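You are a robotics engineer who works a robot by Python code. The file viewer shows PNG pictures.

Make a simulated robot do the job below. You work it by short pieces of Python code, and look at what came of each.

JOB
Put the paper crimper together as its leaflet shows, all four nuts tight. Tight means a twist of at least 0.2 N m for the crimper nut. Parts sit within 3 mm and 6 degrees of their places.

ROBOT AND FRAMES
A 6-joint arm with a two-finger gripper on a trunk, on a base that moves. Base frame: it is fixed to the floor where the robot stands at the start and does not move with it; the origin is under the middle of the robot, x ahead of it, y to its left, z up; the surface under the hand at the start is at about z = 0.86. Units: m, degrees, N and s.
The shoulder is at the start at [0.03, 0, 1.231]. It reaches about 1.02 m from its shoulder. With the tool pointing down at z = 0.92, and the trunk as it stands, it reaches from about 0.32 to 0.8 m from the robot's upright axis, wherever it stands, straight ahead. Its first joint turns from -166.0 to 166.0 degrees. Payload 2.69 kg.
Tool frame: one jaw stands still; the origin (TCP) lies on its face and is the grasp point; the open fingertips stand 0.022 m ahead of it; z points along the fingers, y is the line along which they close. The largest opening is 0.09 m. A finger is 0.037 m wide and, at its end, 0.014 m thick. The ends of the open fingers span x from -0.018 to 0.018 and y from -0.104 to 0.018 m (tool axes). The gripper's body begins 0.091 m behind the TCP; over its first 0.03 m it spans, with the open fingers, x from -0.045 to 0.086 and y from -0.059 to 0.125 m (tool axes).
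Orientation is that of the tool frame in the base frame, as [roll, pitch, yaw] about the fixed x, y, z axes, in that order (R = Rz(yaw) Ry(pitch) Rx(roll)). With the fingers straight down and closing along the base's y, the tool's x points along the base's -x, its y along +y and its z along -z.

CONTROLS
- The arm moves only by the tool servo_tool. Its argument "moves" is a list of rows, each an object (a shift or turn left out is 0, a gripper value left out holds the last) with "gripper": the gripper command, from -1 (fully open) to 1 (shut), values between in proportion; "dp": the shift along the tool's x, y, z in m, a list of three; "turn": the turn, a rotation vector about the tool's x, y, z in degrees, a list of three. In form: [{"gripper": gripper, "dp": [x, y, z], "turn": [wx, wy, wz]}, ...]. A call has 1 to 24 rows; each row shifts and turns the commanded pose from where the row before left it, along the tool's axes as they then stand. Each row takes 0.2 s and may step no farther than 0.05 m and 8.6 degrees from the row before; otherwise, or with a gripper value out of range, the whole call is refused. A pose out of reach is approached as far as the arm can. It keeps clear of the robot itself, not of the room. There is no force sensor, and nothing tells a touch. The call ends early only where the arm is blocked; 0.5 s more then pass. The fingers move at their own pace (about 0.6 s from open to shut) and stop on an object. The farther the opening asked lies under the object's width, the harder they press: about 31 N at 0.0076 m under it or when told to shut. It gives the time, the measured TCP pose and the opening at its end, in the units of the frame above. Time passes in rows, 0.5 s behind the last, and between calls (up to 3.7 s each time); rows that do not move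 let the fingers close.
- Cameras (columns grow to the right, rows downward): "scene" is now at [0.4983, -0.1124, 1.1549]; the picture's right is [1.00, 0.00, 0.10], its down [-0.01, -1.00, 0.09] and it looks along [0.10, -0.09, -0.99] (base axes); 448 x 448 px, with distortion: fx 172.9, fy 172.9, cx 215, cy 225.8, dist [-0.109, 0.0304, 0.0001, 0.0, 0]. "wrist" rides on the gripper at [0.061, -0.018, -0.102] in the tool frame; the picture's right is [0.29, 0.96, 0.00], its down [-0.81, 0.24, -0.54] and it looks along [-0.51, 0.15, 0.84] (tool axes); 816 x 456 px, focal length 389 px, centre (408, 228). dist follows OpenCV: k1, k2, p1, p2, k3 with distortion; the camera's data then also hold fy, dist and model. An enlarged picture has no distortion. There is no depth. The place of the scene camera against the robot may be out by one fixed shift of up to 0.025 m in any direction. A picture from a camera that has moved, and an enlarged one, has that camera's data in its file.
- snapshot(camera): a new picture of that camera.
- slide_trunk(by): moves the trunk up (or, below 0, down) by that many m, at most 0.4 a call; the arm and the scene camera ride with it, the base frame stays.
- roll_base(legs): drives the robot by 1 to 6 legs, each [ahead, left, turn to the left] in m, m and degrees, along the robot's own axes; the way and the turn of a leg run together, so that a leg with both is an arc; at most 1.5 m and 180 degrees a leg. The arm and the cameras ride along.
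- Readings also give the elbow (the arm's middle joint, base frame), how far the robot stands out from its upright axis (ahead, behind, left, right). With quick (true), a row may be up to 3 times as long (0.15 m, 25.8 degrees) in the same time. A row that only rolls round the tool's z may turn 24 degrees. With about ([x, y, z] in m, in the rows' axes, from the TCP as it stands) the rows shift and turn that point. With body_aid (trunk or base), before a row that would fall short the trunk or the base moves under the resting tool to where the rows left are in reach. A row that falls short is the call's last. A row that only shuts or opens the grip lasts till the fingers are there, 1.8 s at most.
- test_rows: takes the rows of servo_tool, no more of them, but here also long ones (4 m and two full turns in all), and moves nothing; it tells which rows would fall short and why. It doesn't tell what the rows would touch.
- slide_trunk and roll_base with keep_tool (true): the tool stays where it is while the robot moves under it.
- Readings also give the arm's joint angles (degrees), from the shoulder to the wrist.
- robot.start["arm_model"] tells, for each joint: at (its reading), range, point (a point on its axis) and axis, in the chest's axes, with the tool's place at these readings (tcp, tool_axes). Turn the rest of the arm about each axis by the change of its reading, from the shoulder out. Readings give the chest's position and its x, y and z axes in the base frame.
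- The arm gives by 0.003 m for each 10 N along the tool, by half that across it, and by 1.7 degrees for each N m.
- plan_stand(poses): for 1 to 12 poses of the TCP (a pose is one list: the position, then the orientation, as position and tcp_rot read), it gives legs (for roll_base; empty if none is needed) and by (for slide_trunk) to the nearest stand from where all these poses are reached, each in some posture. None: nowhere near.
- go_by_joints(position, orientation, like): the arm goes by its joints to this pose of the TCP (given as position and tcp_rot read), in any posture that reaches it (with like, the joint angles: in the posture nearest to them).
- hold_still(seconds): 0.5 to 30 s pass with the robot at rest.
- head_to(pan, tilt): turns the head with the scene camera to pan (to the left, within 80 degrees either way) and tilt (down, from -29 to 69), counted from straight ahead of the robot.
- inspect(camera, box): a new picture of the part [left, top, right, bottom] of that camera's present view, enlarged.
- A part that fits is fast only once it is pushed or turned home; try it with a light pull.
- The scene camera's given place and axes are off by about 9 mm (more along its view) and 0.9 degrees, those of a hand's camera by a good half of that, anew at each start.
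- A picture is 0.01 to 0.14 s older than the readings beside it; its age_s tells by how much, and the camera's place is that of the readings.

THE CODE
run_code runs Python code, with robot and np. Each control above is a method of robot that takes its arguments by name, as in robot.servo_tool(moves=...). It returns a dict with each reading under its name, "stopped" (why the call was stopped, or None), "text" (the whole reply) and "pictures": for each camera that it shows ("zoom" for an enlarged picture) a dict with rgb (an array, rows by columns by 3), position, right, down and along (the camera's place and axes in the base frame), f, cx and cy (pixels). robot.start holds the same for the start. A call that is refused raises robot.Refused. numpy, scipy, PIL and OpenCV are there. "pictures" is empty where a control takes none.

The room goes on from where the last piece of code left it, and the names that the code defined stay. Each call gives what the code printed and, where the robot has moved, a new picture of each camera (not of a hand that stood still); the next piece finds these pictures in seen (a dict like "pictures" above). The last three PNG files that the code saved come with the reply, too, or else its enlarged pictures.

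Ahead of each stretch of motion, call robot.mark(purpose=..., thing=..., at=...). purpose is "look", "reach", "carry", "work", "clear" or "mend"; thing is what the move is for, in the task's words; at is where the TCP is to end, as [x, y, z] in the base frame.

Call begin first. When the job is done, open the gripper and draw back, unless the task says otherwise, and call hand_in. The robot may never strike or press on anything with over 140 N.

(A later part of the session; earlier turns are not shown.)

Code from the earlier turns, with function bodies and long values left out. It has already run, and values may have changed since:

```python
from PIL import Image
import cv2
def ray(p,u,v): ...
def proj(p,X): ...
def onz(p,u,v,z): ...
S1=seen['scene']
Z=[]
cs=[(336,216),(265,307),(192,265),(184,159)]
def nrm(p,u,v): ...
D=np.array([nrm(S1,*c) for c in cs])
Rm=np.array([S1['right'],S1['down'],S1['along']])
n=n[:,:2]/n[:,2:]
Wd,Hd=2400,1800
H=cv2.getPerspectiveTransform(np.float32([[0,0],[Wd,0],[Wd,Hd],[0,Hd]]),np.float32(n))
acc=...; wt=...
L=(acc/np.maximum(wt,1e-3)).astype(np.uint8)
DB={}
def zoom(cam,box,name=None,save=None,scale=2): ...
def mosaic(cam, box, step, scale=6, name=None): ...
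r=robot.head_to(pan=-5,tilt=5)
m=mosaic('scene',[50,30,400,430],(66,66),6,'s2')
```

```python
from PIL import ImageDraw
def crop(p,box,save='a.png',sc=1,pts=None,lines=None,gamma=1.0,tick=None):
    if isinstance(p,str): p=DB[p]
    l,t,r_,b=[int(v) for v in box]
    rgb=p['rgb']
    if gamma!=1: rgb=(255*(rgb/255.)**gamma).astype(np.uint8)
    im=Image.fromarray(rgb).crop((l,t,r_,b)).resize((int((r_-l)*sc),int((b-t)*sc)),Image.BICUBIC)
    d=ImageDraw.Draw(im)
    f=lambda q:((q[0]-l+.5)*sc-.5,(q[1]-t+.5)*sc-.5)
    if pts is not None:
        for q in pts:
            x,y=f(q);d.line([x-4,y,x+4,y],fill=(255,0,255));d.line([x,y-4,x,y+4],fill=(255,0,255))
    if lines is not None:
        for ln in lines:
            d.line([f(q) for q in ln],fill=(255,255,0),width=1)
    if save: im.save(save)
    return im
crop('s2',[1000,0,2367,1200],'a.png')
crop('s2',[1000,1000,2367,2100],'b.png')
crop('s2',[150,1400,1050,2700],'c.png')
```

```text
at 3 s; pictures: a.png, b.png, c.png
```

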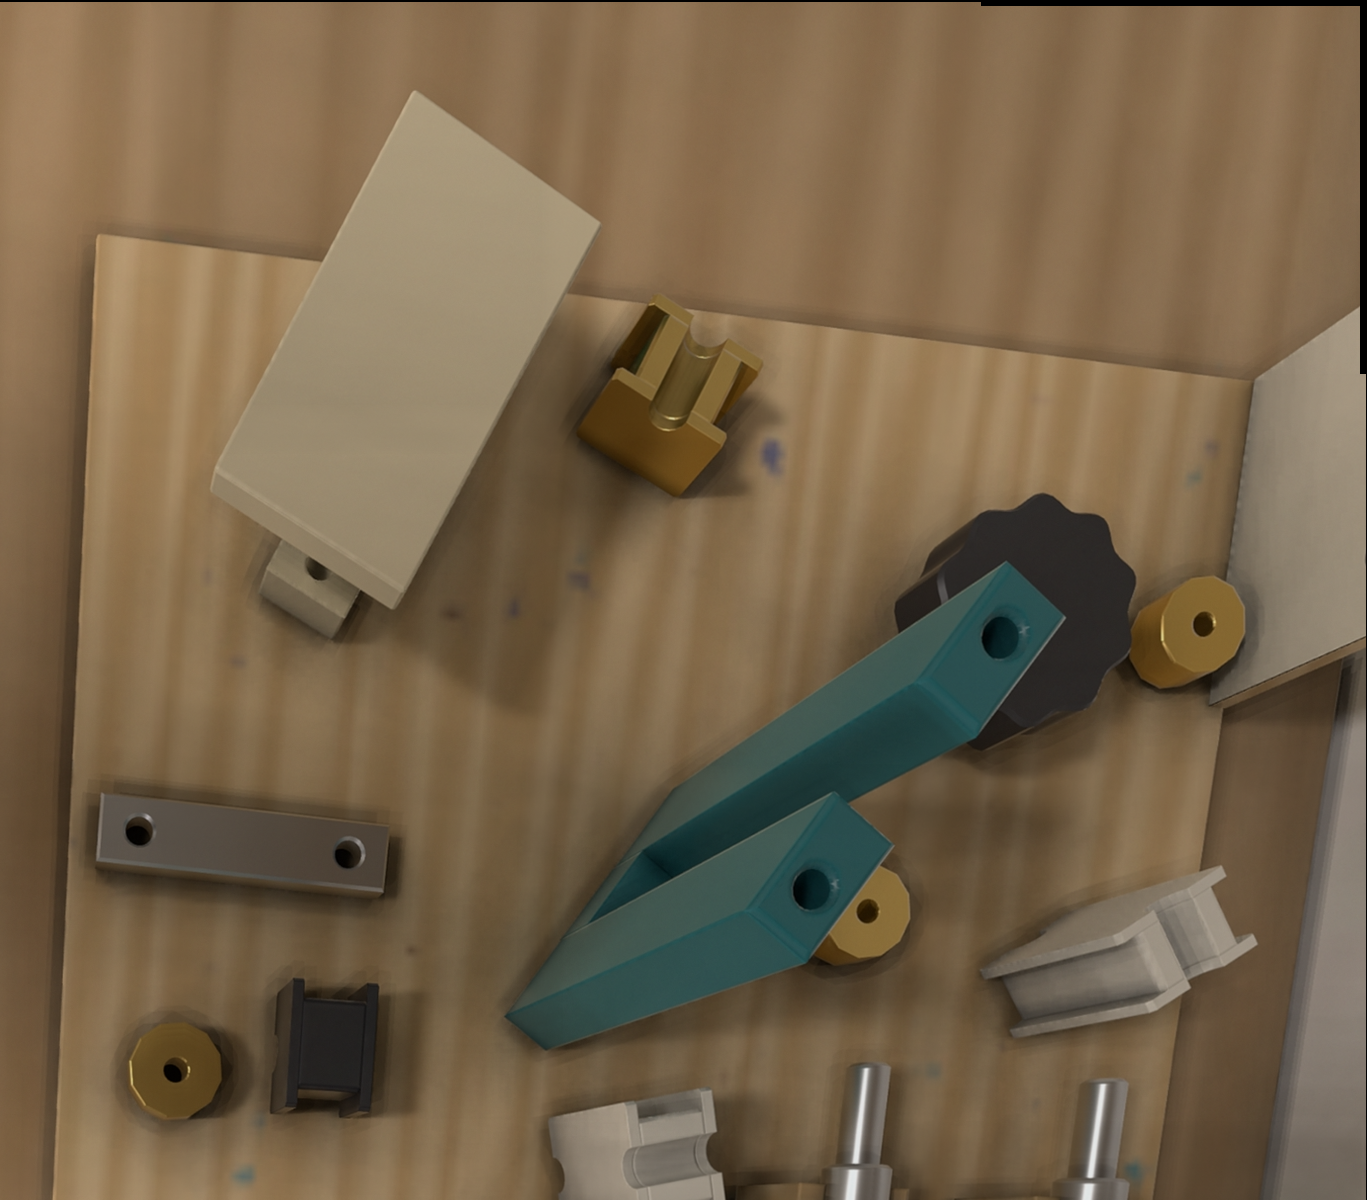

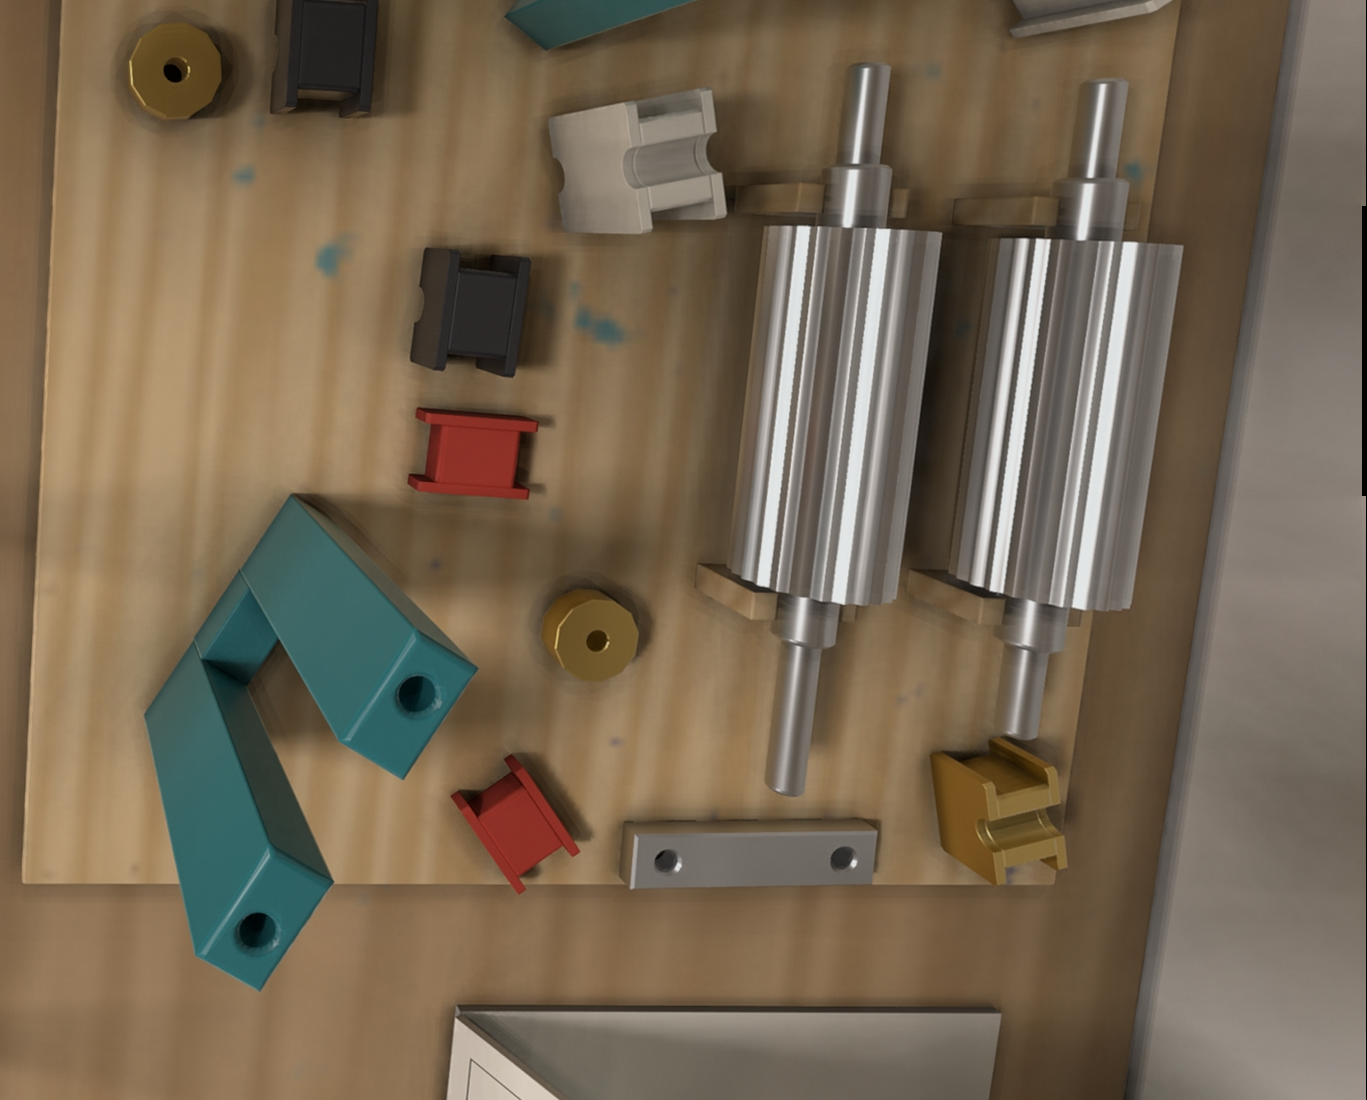

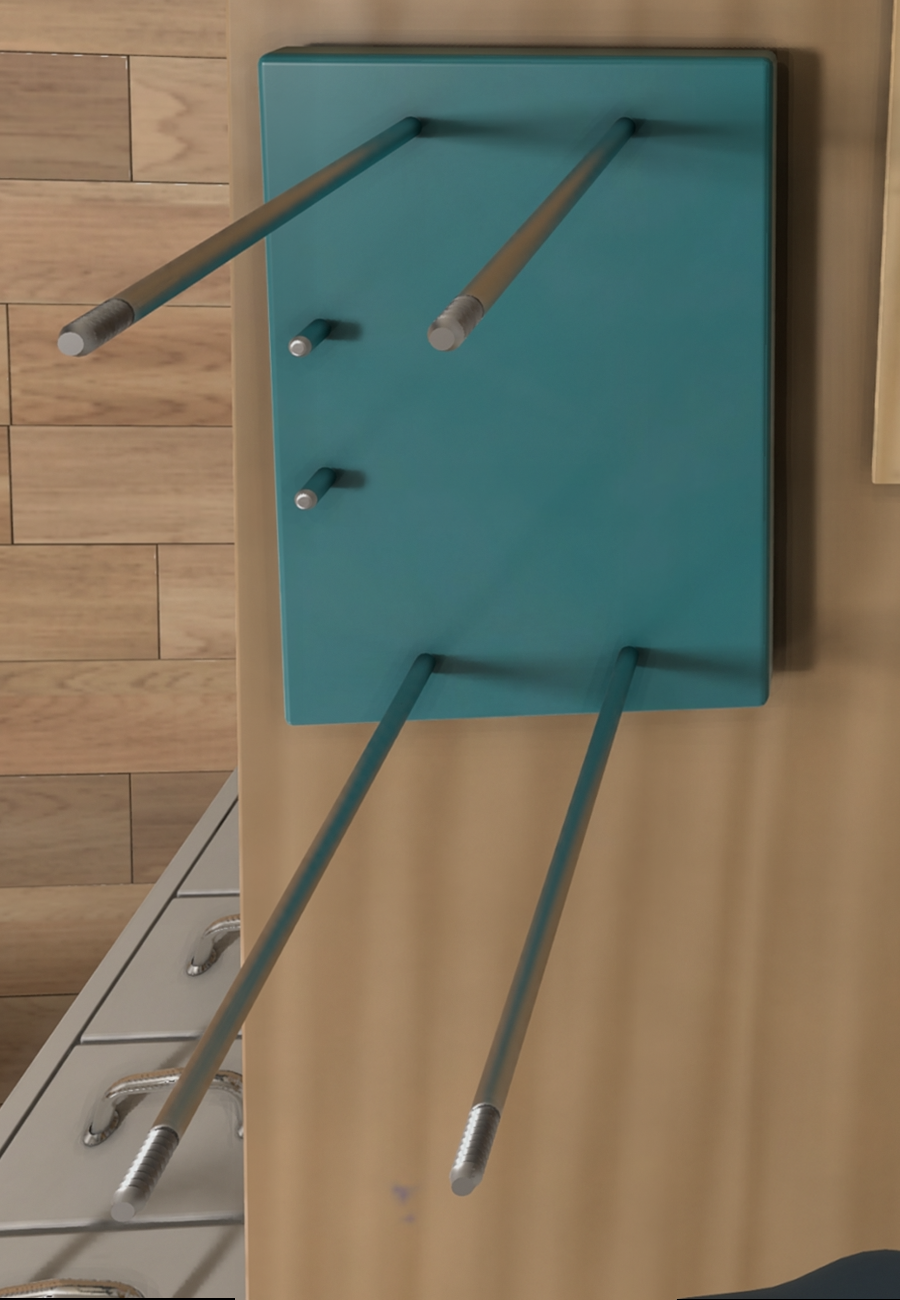

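```python
from scipy.optimize import least_squares
from scipy.spatial.transform import Rotation as Rot
OBS={}
OBS['s2']=dict(bNL=(1098,236),bNR=(1023,1882),bFR=(2053,1884),bFL=(2253,381),sAn=(1139,830),sAf=(1349,854),sBn=(1668,1862),sBf=(1844,1859),
 n1=(1176,1070),n2=(1597,1641),fAn=(1258,1931),fAf=(1418,1694),fBn=(1812,888),fBf=(2000,636),t1=(1216,470),t2=(1404,590),t3=(1600,223),t4=(1415,92),
 p1=(1244,1175),p2=(1329,1260),p3=(1771,455),fAb=(1146,1715),lf=(1457,2010))
OBS['w0']=dict(bNL=(1553,607),bNR=(239,93),bFR=(55,945),sAn=(1158,524),sAf=(1050,667),sBn=(141,701),sBf=(116,823),n1=(969,501),n2=(363,695),fAn=(358,461),fBn=(955,974),fBf=(1033,1078),
 t1=(1381,681),t2=(1224,768),t3=(1348,920),t4=(1493,845),p1=(848,521),p2=(749,568),p3=(1129,961),fAb=(393,289))
OBS['s1']=dict(bNR=(586,886),bFR=(1442,765),sBn=(1170,775),sBf=(1301,755),n2=(1085,523),fAn=(727,754),fAf=(803,417),fAb=(632,668),lf=(1029,942))
CAL=dict(scene=np.zeros(9),wrist=np.zeros(9))
def cor(p,cal=None):
    if isinstance(p,str): p=DB[p]
    cam=p.get('cam') or ('scene' if p['rgb'].shape[1]==448 else 'wrist')
    c=(cal or CAL)[cam]
    R=np.array([p['right'],p['down'],p['along']]).T
    u,_,vt=np.linalg.svd(R);R=u@vt
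    pos=np.array(p['position'])+R@c[:3]+c[6:9]
    R2=R@Rot.from_rotvec(c[3:6]).as_matrix()
    d=p.get('dpose')
    if d is not None:
        pos=pos+d[:3];R2=Rot.from_rotvec(d[3:]).as_matrix()@R2
    q=dict(p);q.update(position=pos,right=R2[:,0],down=R2[:,1],along=R2[:,2]);q.pop('dpose',None);return q
def tri(obs,cal=None):
    A=np.zeros((3,3));b=np.zeros(3)
    for v,uv in obs:
        o,d=ray(cor(v,cal),*uv);d/=np.linalg.norm(d);M=np.eye(3)-np.outer(d,d);A+=M;b+=M@o
    return np.linalg.solve(A,b)
PT={}
def bundle(extra=None,verbose=True):
    global CAL,PT
    views=list(OBS)
    names=sorted({k for v in views for k in OBS[v] if sum(k in OBS[w] for w in views)>1})
    for v in views: DB[v].pop('dpose',None)
    X0=np.array([tri([(v,OBS[v][k]) for v in views if k in OBS[v]]) for k in names])
    nv=len(views)
    def unpack(x):
        return dict(scene=x[:9],wrist=np.r_[x[9:15],0,0,0]),x[15:15+6*nv].reshape(-1,6),x[15+6*nv:].reshape(-1,3)
    idx={v:[i for i,k in enumerate(names) if k in OBS[v]] for v in views}
    uv={v:np.array([OBS[v][names[i]] for i in idx[v]],float) for v in views}
    def res(x):
        cal,dp,X=unpack(x);r=[]
        for j,v in enumerate(views):
            q=dict(DB[v]);q['dpose']=dp[j]
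            r.append(((proj(cor(q,cal),X[idx[v]])-uv[v])/1.2).ravel())
        r+= [x[:3]/.006,x[3:6]/np.radians(.6),x[6:9]/.012,x[9:12]/.0035,x[12:15]/np.radians(.35),(dp[:,:3]/.0004).ravel(),(dp[:,3:]/np.radians(.08)).ravel()]
        if extra: r.append(np.array(extra(dict(zip(names,X)))))
        return np.concatenate(r)
    s=least_squares(res,np.r_[CAL['scene'],CAL['wrist'][:6],np.zeros(6*nv),X0.ravel()],loss='soft_l1',f_scale=2,x_scale=.001)
    CAL,dp,X=unpack(s.x);PT=dict(zip(names,X))
    sd=np.sqrt(np.diag(np.linalg.inv(s.jac.T@s.jac)))
    for j,v in enumerate(views):
        DB[v]['dpose']=dp[j]
        e=proj(cor(v),X[idx[v]])-uv[v];n=np.linalg.norm(e,axis=1)
        if verbose: print(v,'rms %.2f'%np.sqrt((n**2).mean()),'worst',names[idx[v][n.argmax()]],'%.1f'%n.max(),np.round(dp[j][:3]*1e3,2),np.round(np.degrees(dp[j][3:]),2))
    if verbose:
        print('scene',np.round(CAL['scene'][:3]*1e3,1),np.round(np.degrees(CAL['scene'][3:6]),2),np.round(CAL['scene'][6:]*1e3,1))
        print('wrist',np.round(CAL['wrist'][:3]*1e3,1),np.round(np.degrees(CAL['wrist'][3:6]),2),'sd',np.round(sd[9:12]*1e3,1),np.round(np.degrees(sd[12:15]),2))
    return dict(zip(names,sd[15+6*nv:].reshape(-1,3)))
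def ex(P):
    b=['bNL','bNR','bFR','p1','p2','p3']
    zb=np.mean([P[k][2] for k in b])
    r=[(P[k][2]-zb)/.0005 for k in b]
    r+=[(P[k][2]-P['fAn'][2])/.0004 for k in('fAf','fBn','fBf')]
    r+=[(P[k][2]-P['sAn'][2])/.0004 for k in('sAf','sBn','sBf')]
    return r
np.set_printoptions(precision=4,suppress=True,linewidth=150)
sd=bundle(ex)
for k in PT: print(k,PT[k],sd[k])
for a,b in [('sAn','sAf'),('sBn','sBf'),('fAn','fAf'),('fBn','fBf'),('t1','t2'),('t2','t3')]: print(a,b,np.linalg.norm(PT[a]-PT[b]))
```

```text
s2 rms 0.30 worst fAf 0.7 [-0.01 -0.    0.02] [ 0.   -0.02  0.  ]
w0 rms 0.49 worst fBn 0.9 [ 0.   -0.02 -0.  ] [-0.01  0.01  0.02]
s1 rms 0.45 worst fAb 0.6 [ 0.    0.02 -0.01] [ 0.    0.02 -0.02]
scene [-2.3 -4.8 -6. ] [-0.47 -0.54  0.11] [-4.4 21.5  3.2]
wrist [-1.4 -0.2  0.2] [ 0.16  0.14 -0.38] sd [3.5 3.4 3.4] [0.16 0.21 0.14]
bFR [ 0.8533 -0.3244  0.8345] [0.0224 0.0064 0.0205]
bNL [0.5094 0.1995 0.8344] [0.0057 0.0226 0.0205]
bNR [ 0.4822 -0.304   0.8345] [0.0046 0.0054 0.0205]
fAb [ 0.5231 -0.2462  0.8372] [0.0062 0.0039 0.0204]
fAf [ 0.5713 -0.1885  0.9499] [0.0083 0.0043 0.0146]
fAn [ 0.5364 -0.2416  0.9499] [0.0067 0.0038 0.0146]
fBf [0.6894 0.035  0.95  ] [0.0141 0.0142 0.0146]
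fBn [ 0.6515 -0.0162  0.9501] [0.0122 0.0117 0.0146]
lf [ 0.6353 -0.3643  0.8284] [0.0115 0.0081 0.021 ]
n1 [ 0.5311 -0.0398  0.8486] [0.0065 0.0106 0.0198]
n2 [ 0.6696 -0.2212  0.849 ] [0.0131 0.0039 0.0198]
p1 [ 0.5549 -0.0703  0.8345] [0.0076 0.0091 0.0205]
p2 [ 0.5827 -0.0972  0.8346] [0.0089 0.0079 0.0205]
p3 [0.7179 0.1505 0.8344] [0.0156 0.0201 0.0205]
sAf [0.5842 0.0254 0.8437] [0.009  0.0138 0.02  ]
sAn [0.5206 0.0308 0.8437] [0.0061 0.014  0.02  ]
sBf [ 0.7644 -0.3043  0.8437] [0.0179 0.0056 0.02  ]
sBn [ 0.7009 -0.3022  0.8437] [0.0147 0.0054 0.02  ]
t1 [0.534  0.0948 0.8977] [0.0067 0.0173 0.0174]
t2 [0.5835 0.0741 0.8898] [0.0089 0.0162 0.0178]
t3 [0.6288 0.1576 0.8948] [0.0112 0.0206 0.0177]
t4 [0.5812 0.1813 0.8967] [0.0089 0.0219 0.0176]
sAn sAf 0.06380762009940927
sBn sBf 0.06357810938236003
fAn fAf 0.06348374232398878
fBn fBf 0.06370392660573204
t1 t2 0.054224139107667296
t2 t3 0.09508612802944534
at 3 s; pictures: none, as the robot has not moved
```

```python
def Rdown(yaw):
    # fingers down; yaw=0: tool x = -base x, tool y = +base y
    return Rot.from_euler('z',yaw,degrees=True).as_matrix()@np.diag([-1.,1,-1])
def rd(r):
    return np.array(r['position'],float),Rot.from_euler('xyz',r['tcp_rot'],degrees=True).as_matrix()
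ST=r
def rows_between(p0,R0,poses):
    rows=[];p,R=p0,R0
    for q in poses:
        p1,R1=np.array(q[0],float),q[1]
        row=dict(dp=[float(v) for v in R.T@(p1-p)],turn=[float(v) for v in np.degrees(Rot.from_matrix(R.T@R1).as_rotvec())])
        if len(q)>2 and q[2] is not None: row['gripper']=float(q[2])
        rows.append(row);p,R=p1,R1
    return rows
def test(poses):
    p,R=rd(ST)
    try:
        t=robot.test_rows(moves=rows_between(p,R,poses));return t['text']
    except robot.Refused as e: return 'refused '+str(e)
for nm,ps in dict(
  under_head=[([.5,-.216,1.0],Rdown(0)),([.5,-.1,.88],Rdown(0)),([.6,0,.88],Rdown(0))],
  through_head=[([.49,-.1,1.12],Rdown(0)),([.49,0.05,1.12],Rdown(0))],
  base=[([.37,-.18,1.12],Rdown(0)),([.37,-.18,.9],Rdown(0)),([.33,-.25,.9],Rdown(0))],
  far=[([.78,-.27,.89],Rdown(0))],
  far2=[([.78,0,.89],Rdown(0))]).items():
    print(nm,test(ps))
print(robot.plan_stand(poses=[[.78,-.27,.885,180,0,180],[.34,-.25,.92,180,0,180],[.37,-.18,1.12,180,0,180],[.79,.08,.885,180,0,180]])['text'])
```

```text
under_head every row is in reach
through_head every row is in reach
base every row is in reach
far would fall short: row 1 (row 1: the arm is stretched; short by 0.022 m and 0.0 degrees; no clear posture reaches the last pose from here; it does with the base 0.1 m ahead and 0.0 to the left; it does with the tool turned by [0.0, -30.0, 0.0] degrees about the base axes; with body_aid the robot looks for a place from which the rows are in reach)
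far2 every row is in reach
legs: None
by: None
at 3 s; pictures: scene, wrist
```

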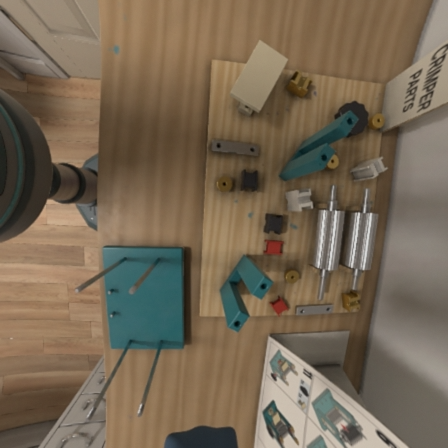

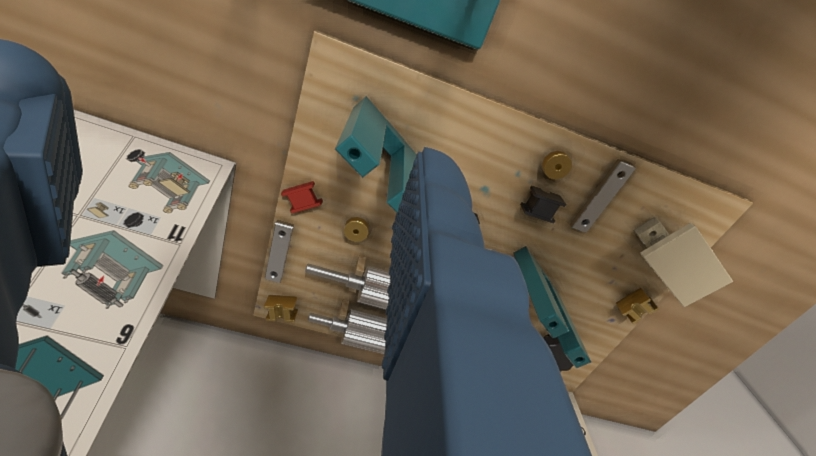

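```python
from scipy.spatial.transform import Slerp
def G(w): return float(np.clip(1-w/0.045,-1,1))
def path(p0,R0,wps,step=.04,ang=8.0,blend=.03,ease=True):
    # wps: (pos,R[,opening]); corners are rounded; gives one pose per row
    P=[np.array(p0,float)]+[np.array(w[0],float) for w in wps];Rs=[R0]+[w[1] for w in wps]
    cost=[max(np.linalg.norm(P[i+1]-P[i])/step,np.degrees(Rot.from_matrix(Rs[i].T@Rs[i+1]).magnitude())/ang,1e-3) for i in range(len(wps))]
    s=np.r_[0,np.cumsum(cost)];P=np.array(P);sl=Slerp(s,Rot.from_matrix(np.array(Rs)))
    def pos(t):
        q=np.array([np.interp(t,s,P[:,k]) for k in range(3)])
        for i in range(1,len(s)-1):
            l0=np.linalg.norm(P[i]-P[i-1]);l1=np.linalg.norm(P[i+1]-P[i])
            if min(l0,l1)<1e-6: continue
            b=min(blend,l0/2,l1/2);t0=s[i]-cost[i-1]*b/l0;t1=s[i]+cost[i]*b/l1
            if t0<t<t1:
                u=.5*(t-t0)/(s[i]-t0) if t<s[i] else .5+.5*(t-s[i])/(t1-s[i])
                a=P[i]+(P[i-1]-P[i])*b/l0;c=P[i]+(P[i+1]-P[i])*b/l1
                q=(1-u)**2*a+2*u*(1-u)*P[i]+u*u*c
        return q
    T=s[-1]
    if ease and T>1.5:
        n=int(np.ceil(T+1));w=np.ones(n);w[0]=w[-1]=.5
    else:
        n=max(1,int(np.ceil(T-1e-9)));w=np.ones(n)
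    ts=np.minimum(np.cumsum(w)/w.sum()*T,T);out=[];tp=0
    for t in ts:
        g=None
        for i,wp in enumerate(wps):
            if len(wp)>2 and wp[2] is not None and tp-1e-9<=s[i]<t: g=G(wp[2])
        out.append((pos(t),sl(t).as_matrix(),g));tp=t
    return out
CMD=None
def run(poses,p0,R0,quiet=False):
    global ST,CMD
    rows=rows_between(p0,R0,poses)
    for i in range(0,len(rows),24):
        ST=robot.servo_tool(moves=rows[i:i+24])
        if ST['stopped']: print('STOPPED',ST['stopped']);break
    CMD=(np.array(poses[-1][0]),poses[-1][1])
    if not quiet: status()
    return not ST['stopped']
def status():
    p,R=rd(ST)
    print('t',ST['t'],'p',p,'rot',ST['tcp_rot'],'open',ST['opening'],'J',ST['joint angles'])
    if CMD: print('  err mm',np.round((p-CMD[0])*1e3,1),'deg',np.round(np.degrees(Rot.from_matrix(R@CMD[1].T).as_rotvec()),2))
def go(wps,**k):
    p,R=rd(ST);return run(path(p,R,wps,**k),p,R)
robot.mark(purpose='reach',thing='side frame',at=[.535,-.205,1.03])
go([([.535,-.205,1.03],Rdown(56.7),.045)])
print(ST['text'])
m=mosaic('wrist',[0,0,816,456],(204,114),3,'w1');m['st']=ST
print(m['rgb'].shape,m['position'])
crop('w1',[0,0,1250,1368],'a.png');crop('w1',[1200,0,2448,1368],'b.png')
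```

```text
t 5.9 p [ 0.534  -0.2052  1.0306] rot [-180.0, 0.0, -123.2] open 0.0451 J [22.1, 36.2, 0.0, 104.3, -0.1, 39.2, -78.8]
  err mm [-1.  -0.2  0.6] deg [-0.  -0.   0.1]
t: 5.9
position: [0.534, -0.2052, 1.0306]
tcp_rot: [-180.0, 0.0, -123.2]
opening: 0.0451
joint angles: [22.1, 36.2, 0.0, 104.3, -0.1, 39.2, -78.8]
elbow: [0.2803, -0.1006, 1.5359]
joints allow a turn about the tool's z of: [250.0, -90.0]
trunk travel left (down, up): [-0.3, 0.24]
robot x, y, heading: [-0.0026, -0.0008, -0.1]
stands out: [0.597, 0.27, 0.27, 0.288]
chest position: [0.0022, -0.0012, 1.2303]
chest axes: [[1.0, 0.0, -0.003], [0.0, 1.0, 0.001], [0.003, -0.001, 1.0]]
head pan, tilt: [-4.9, 5.0]
(1368, 2448, 3) [ 0.5153 -0.266   1.1332]
at 6 s; pictures: scene, wrist, a.png, b.png
```

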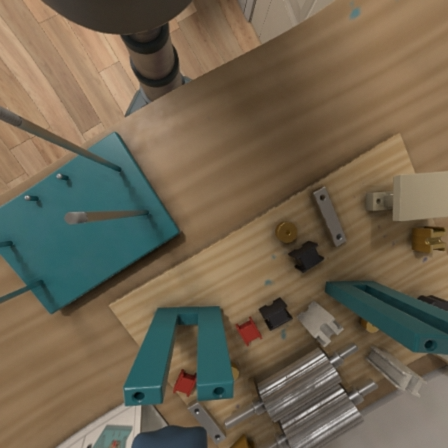

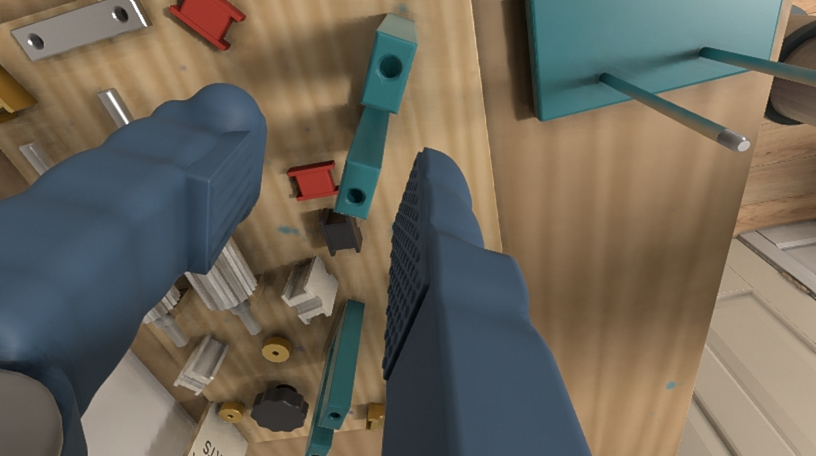

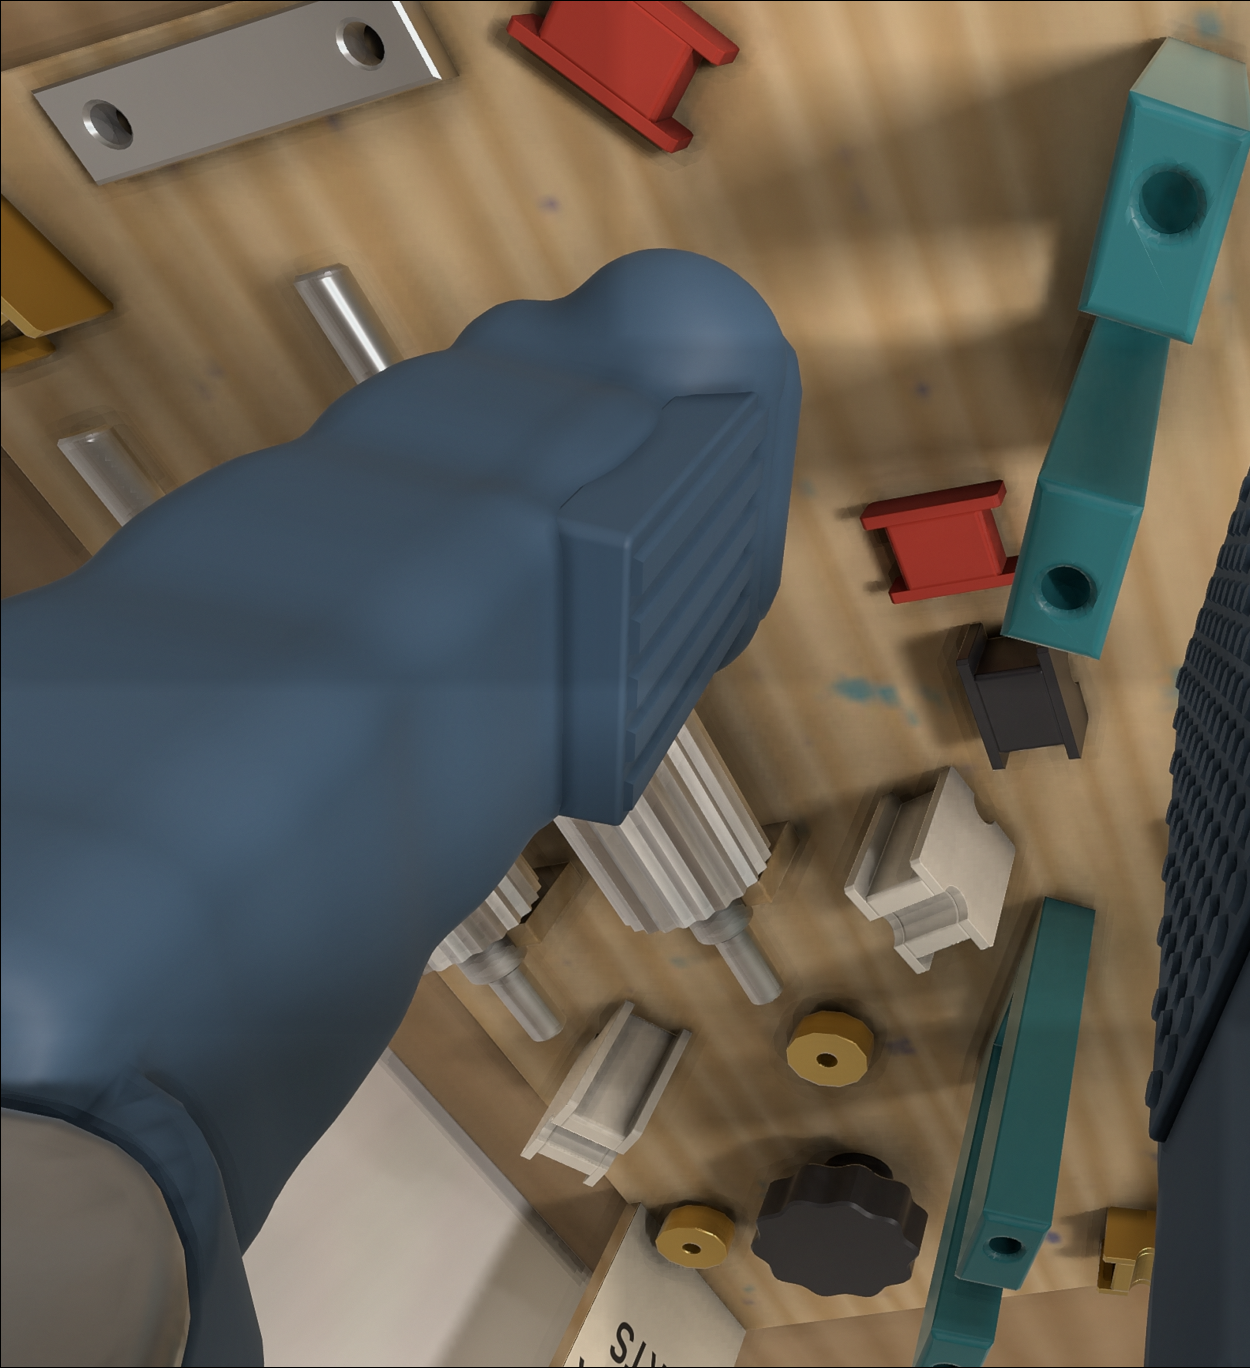

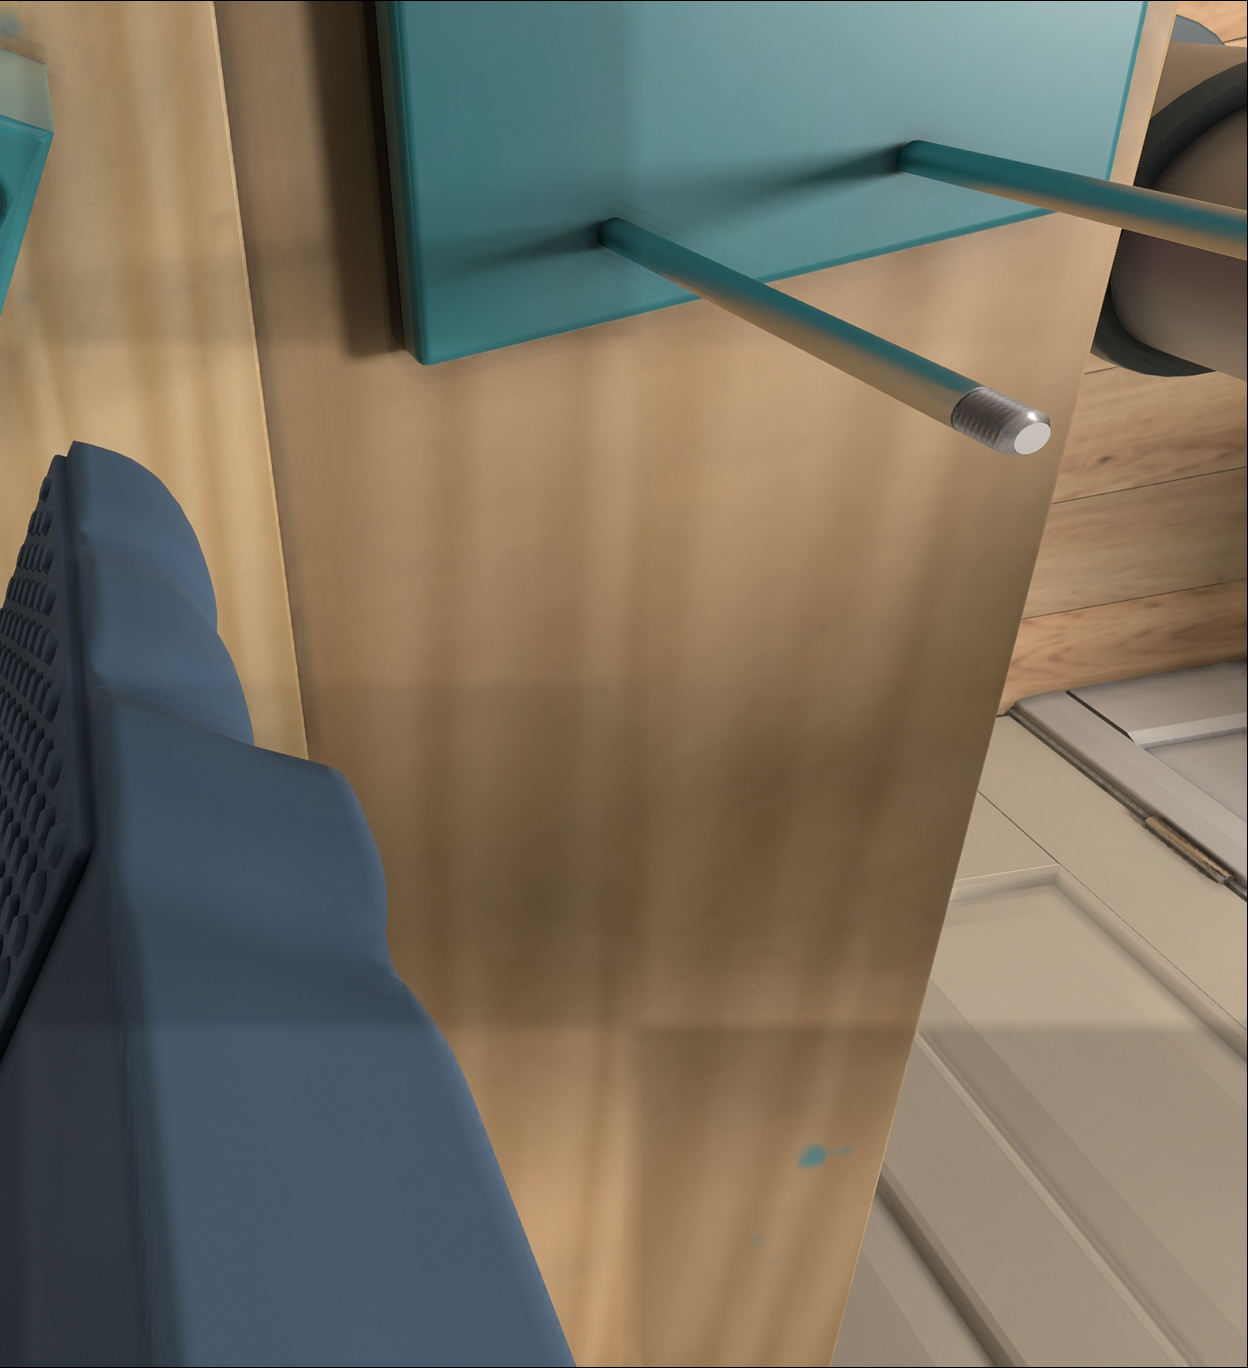

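```python
m=mosaic('scene',[0,80,448,448],(66,66),5,'s3');m['st']=ST
p,R=rd(ST)
print(m['rgb'].shape,'scene in tool',R.T@(m['position']-p),R.T@m['along'],R.T@m['right'])
st0=dict(position=[0.4844,-0.2162,1.121],tcp_rot=[179.9,-0.1,180.0])
for k in('s1','s2','w0'):
    DB[k]['st']=st0
p0,R0=rd(st0);print(R0.T@(DB['s2']['position']-p0),R0.T@DB['s2']['along'])
print(R0.T@(DB['w0']['position']-p0),R.T@(DB['w1']['position']-p))
crop('s3',[0,0,1400,1400],'a.png');crop('s3',[1300,200,2700,1500],'b.png');crop('s3',[600,1100,2200,2200],'c.png')
```

```text
(2074, 2475, 3) scene in tool [-0.0117  0.1037 -0.0343] [-0.0848 -0.0886  0.9925] [-0.9964  0.0002 -0.085 ]
[-0.0123  0.1035 -0.0332] [-0.0852 -0.0875  0.9925]
[ 0.062  -0.0176 -0.1008] [ 0.0611 -0.0176 -0.1026]
at 6 s; pictures: a.png, b.png, c.png
```

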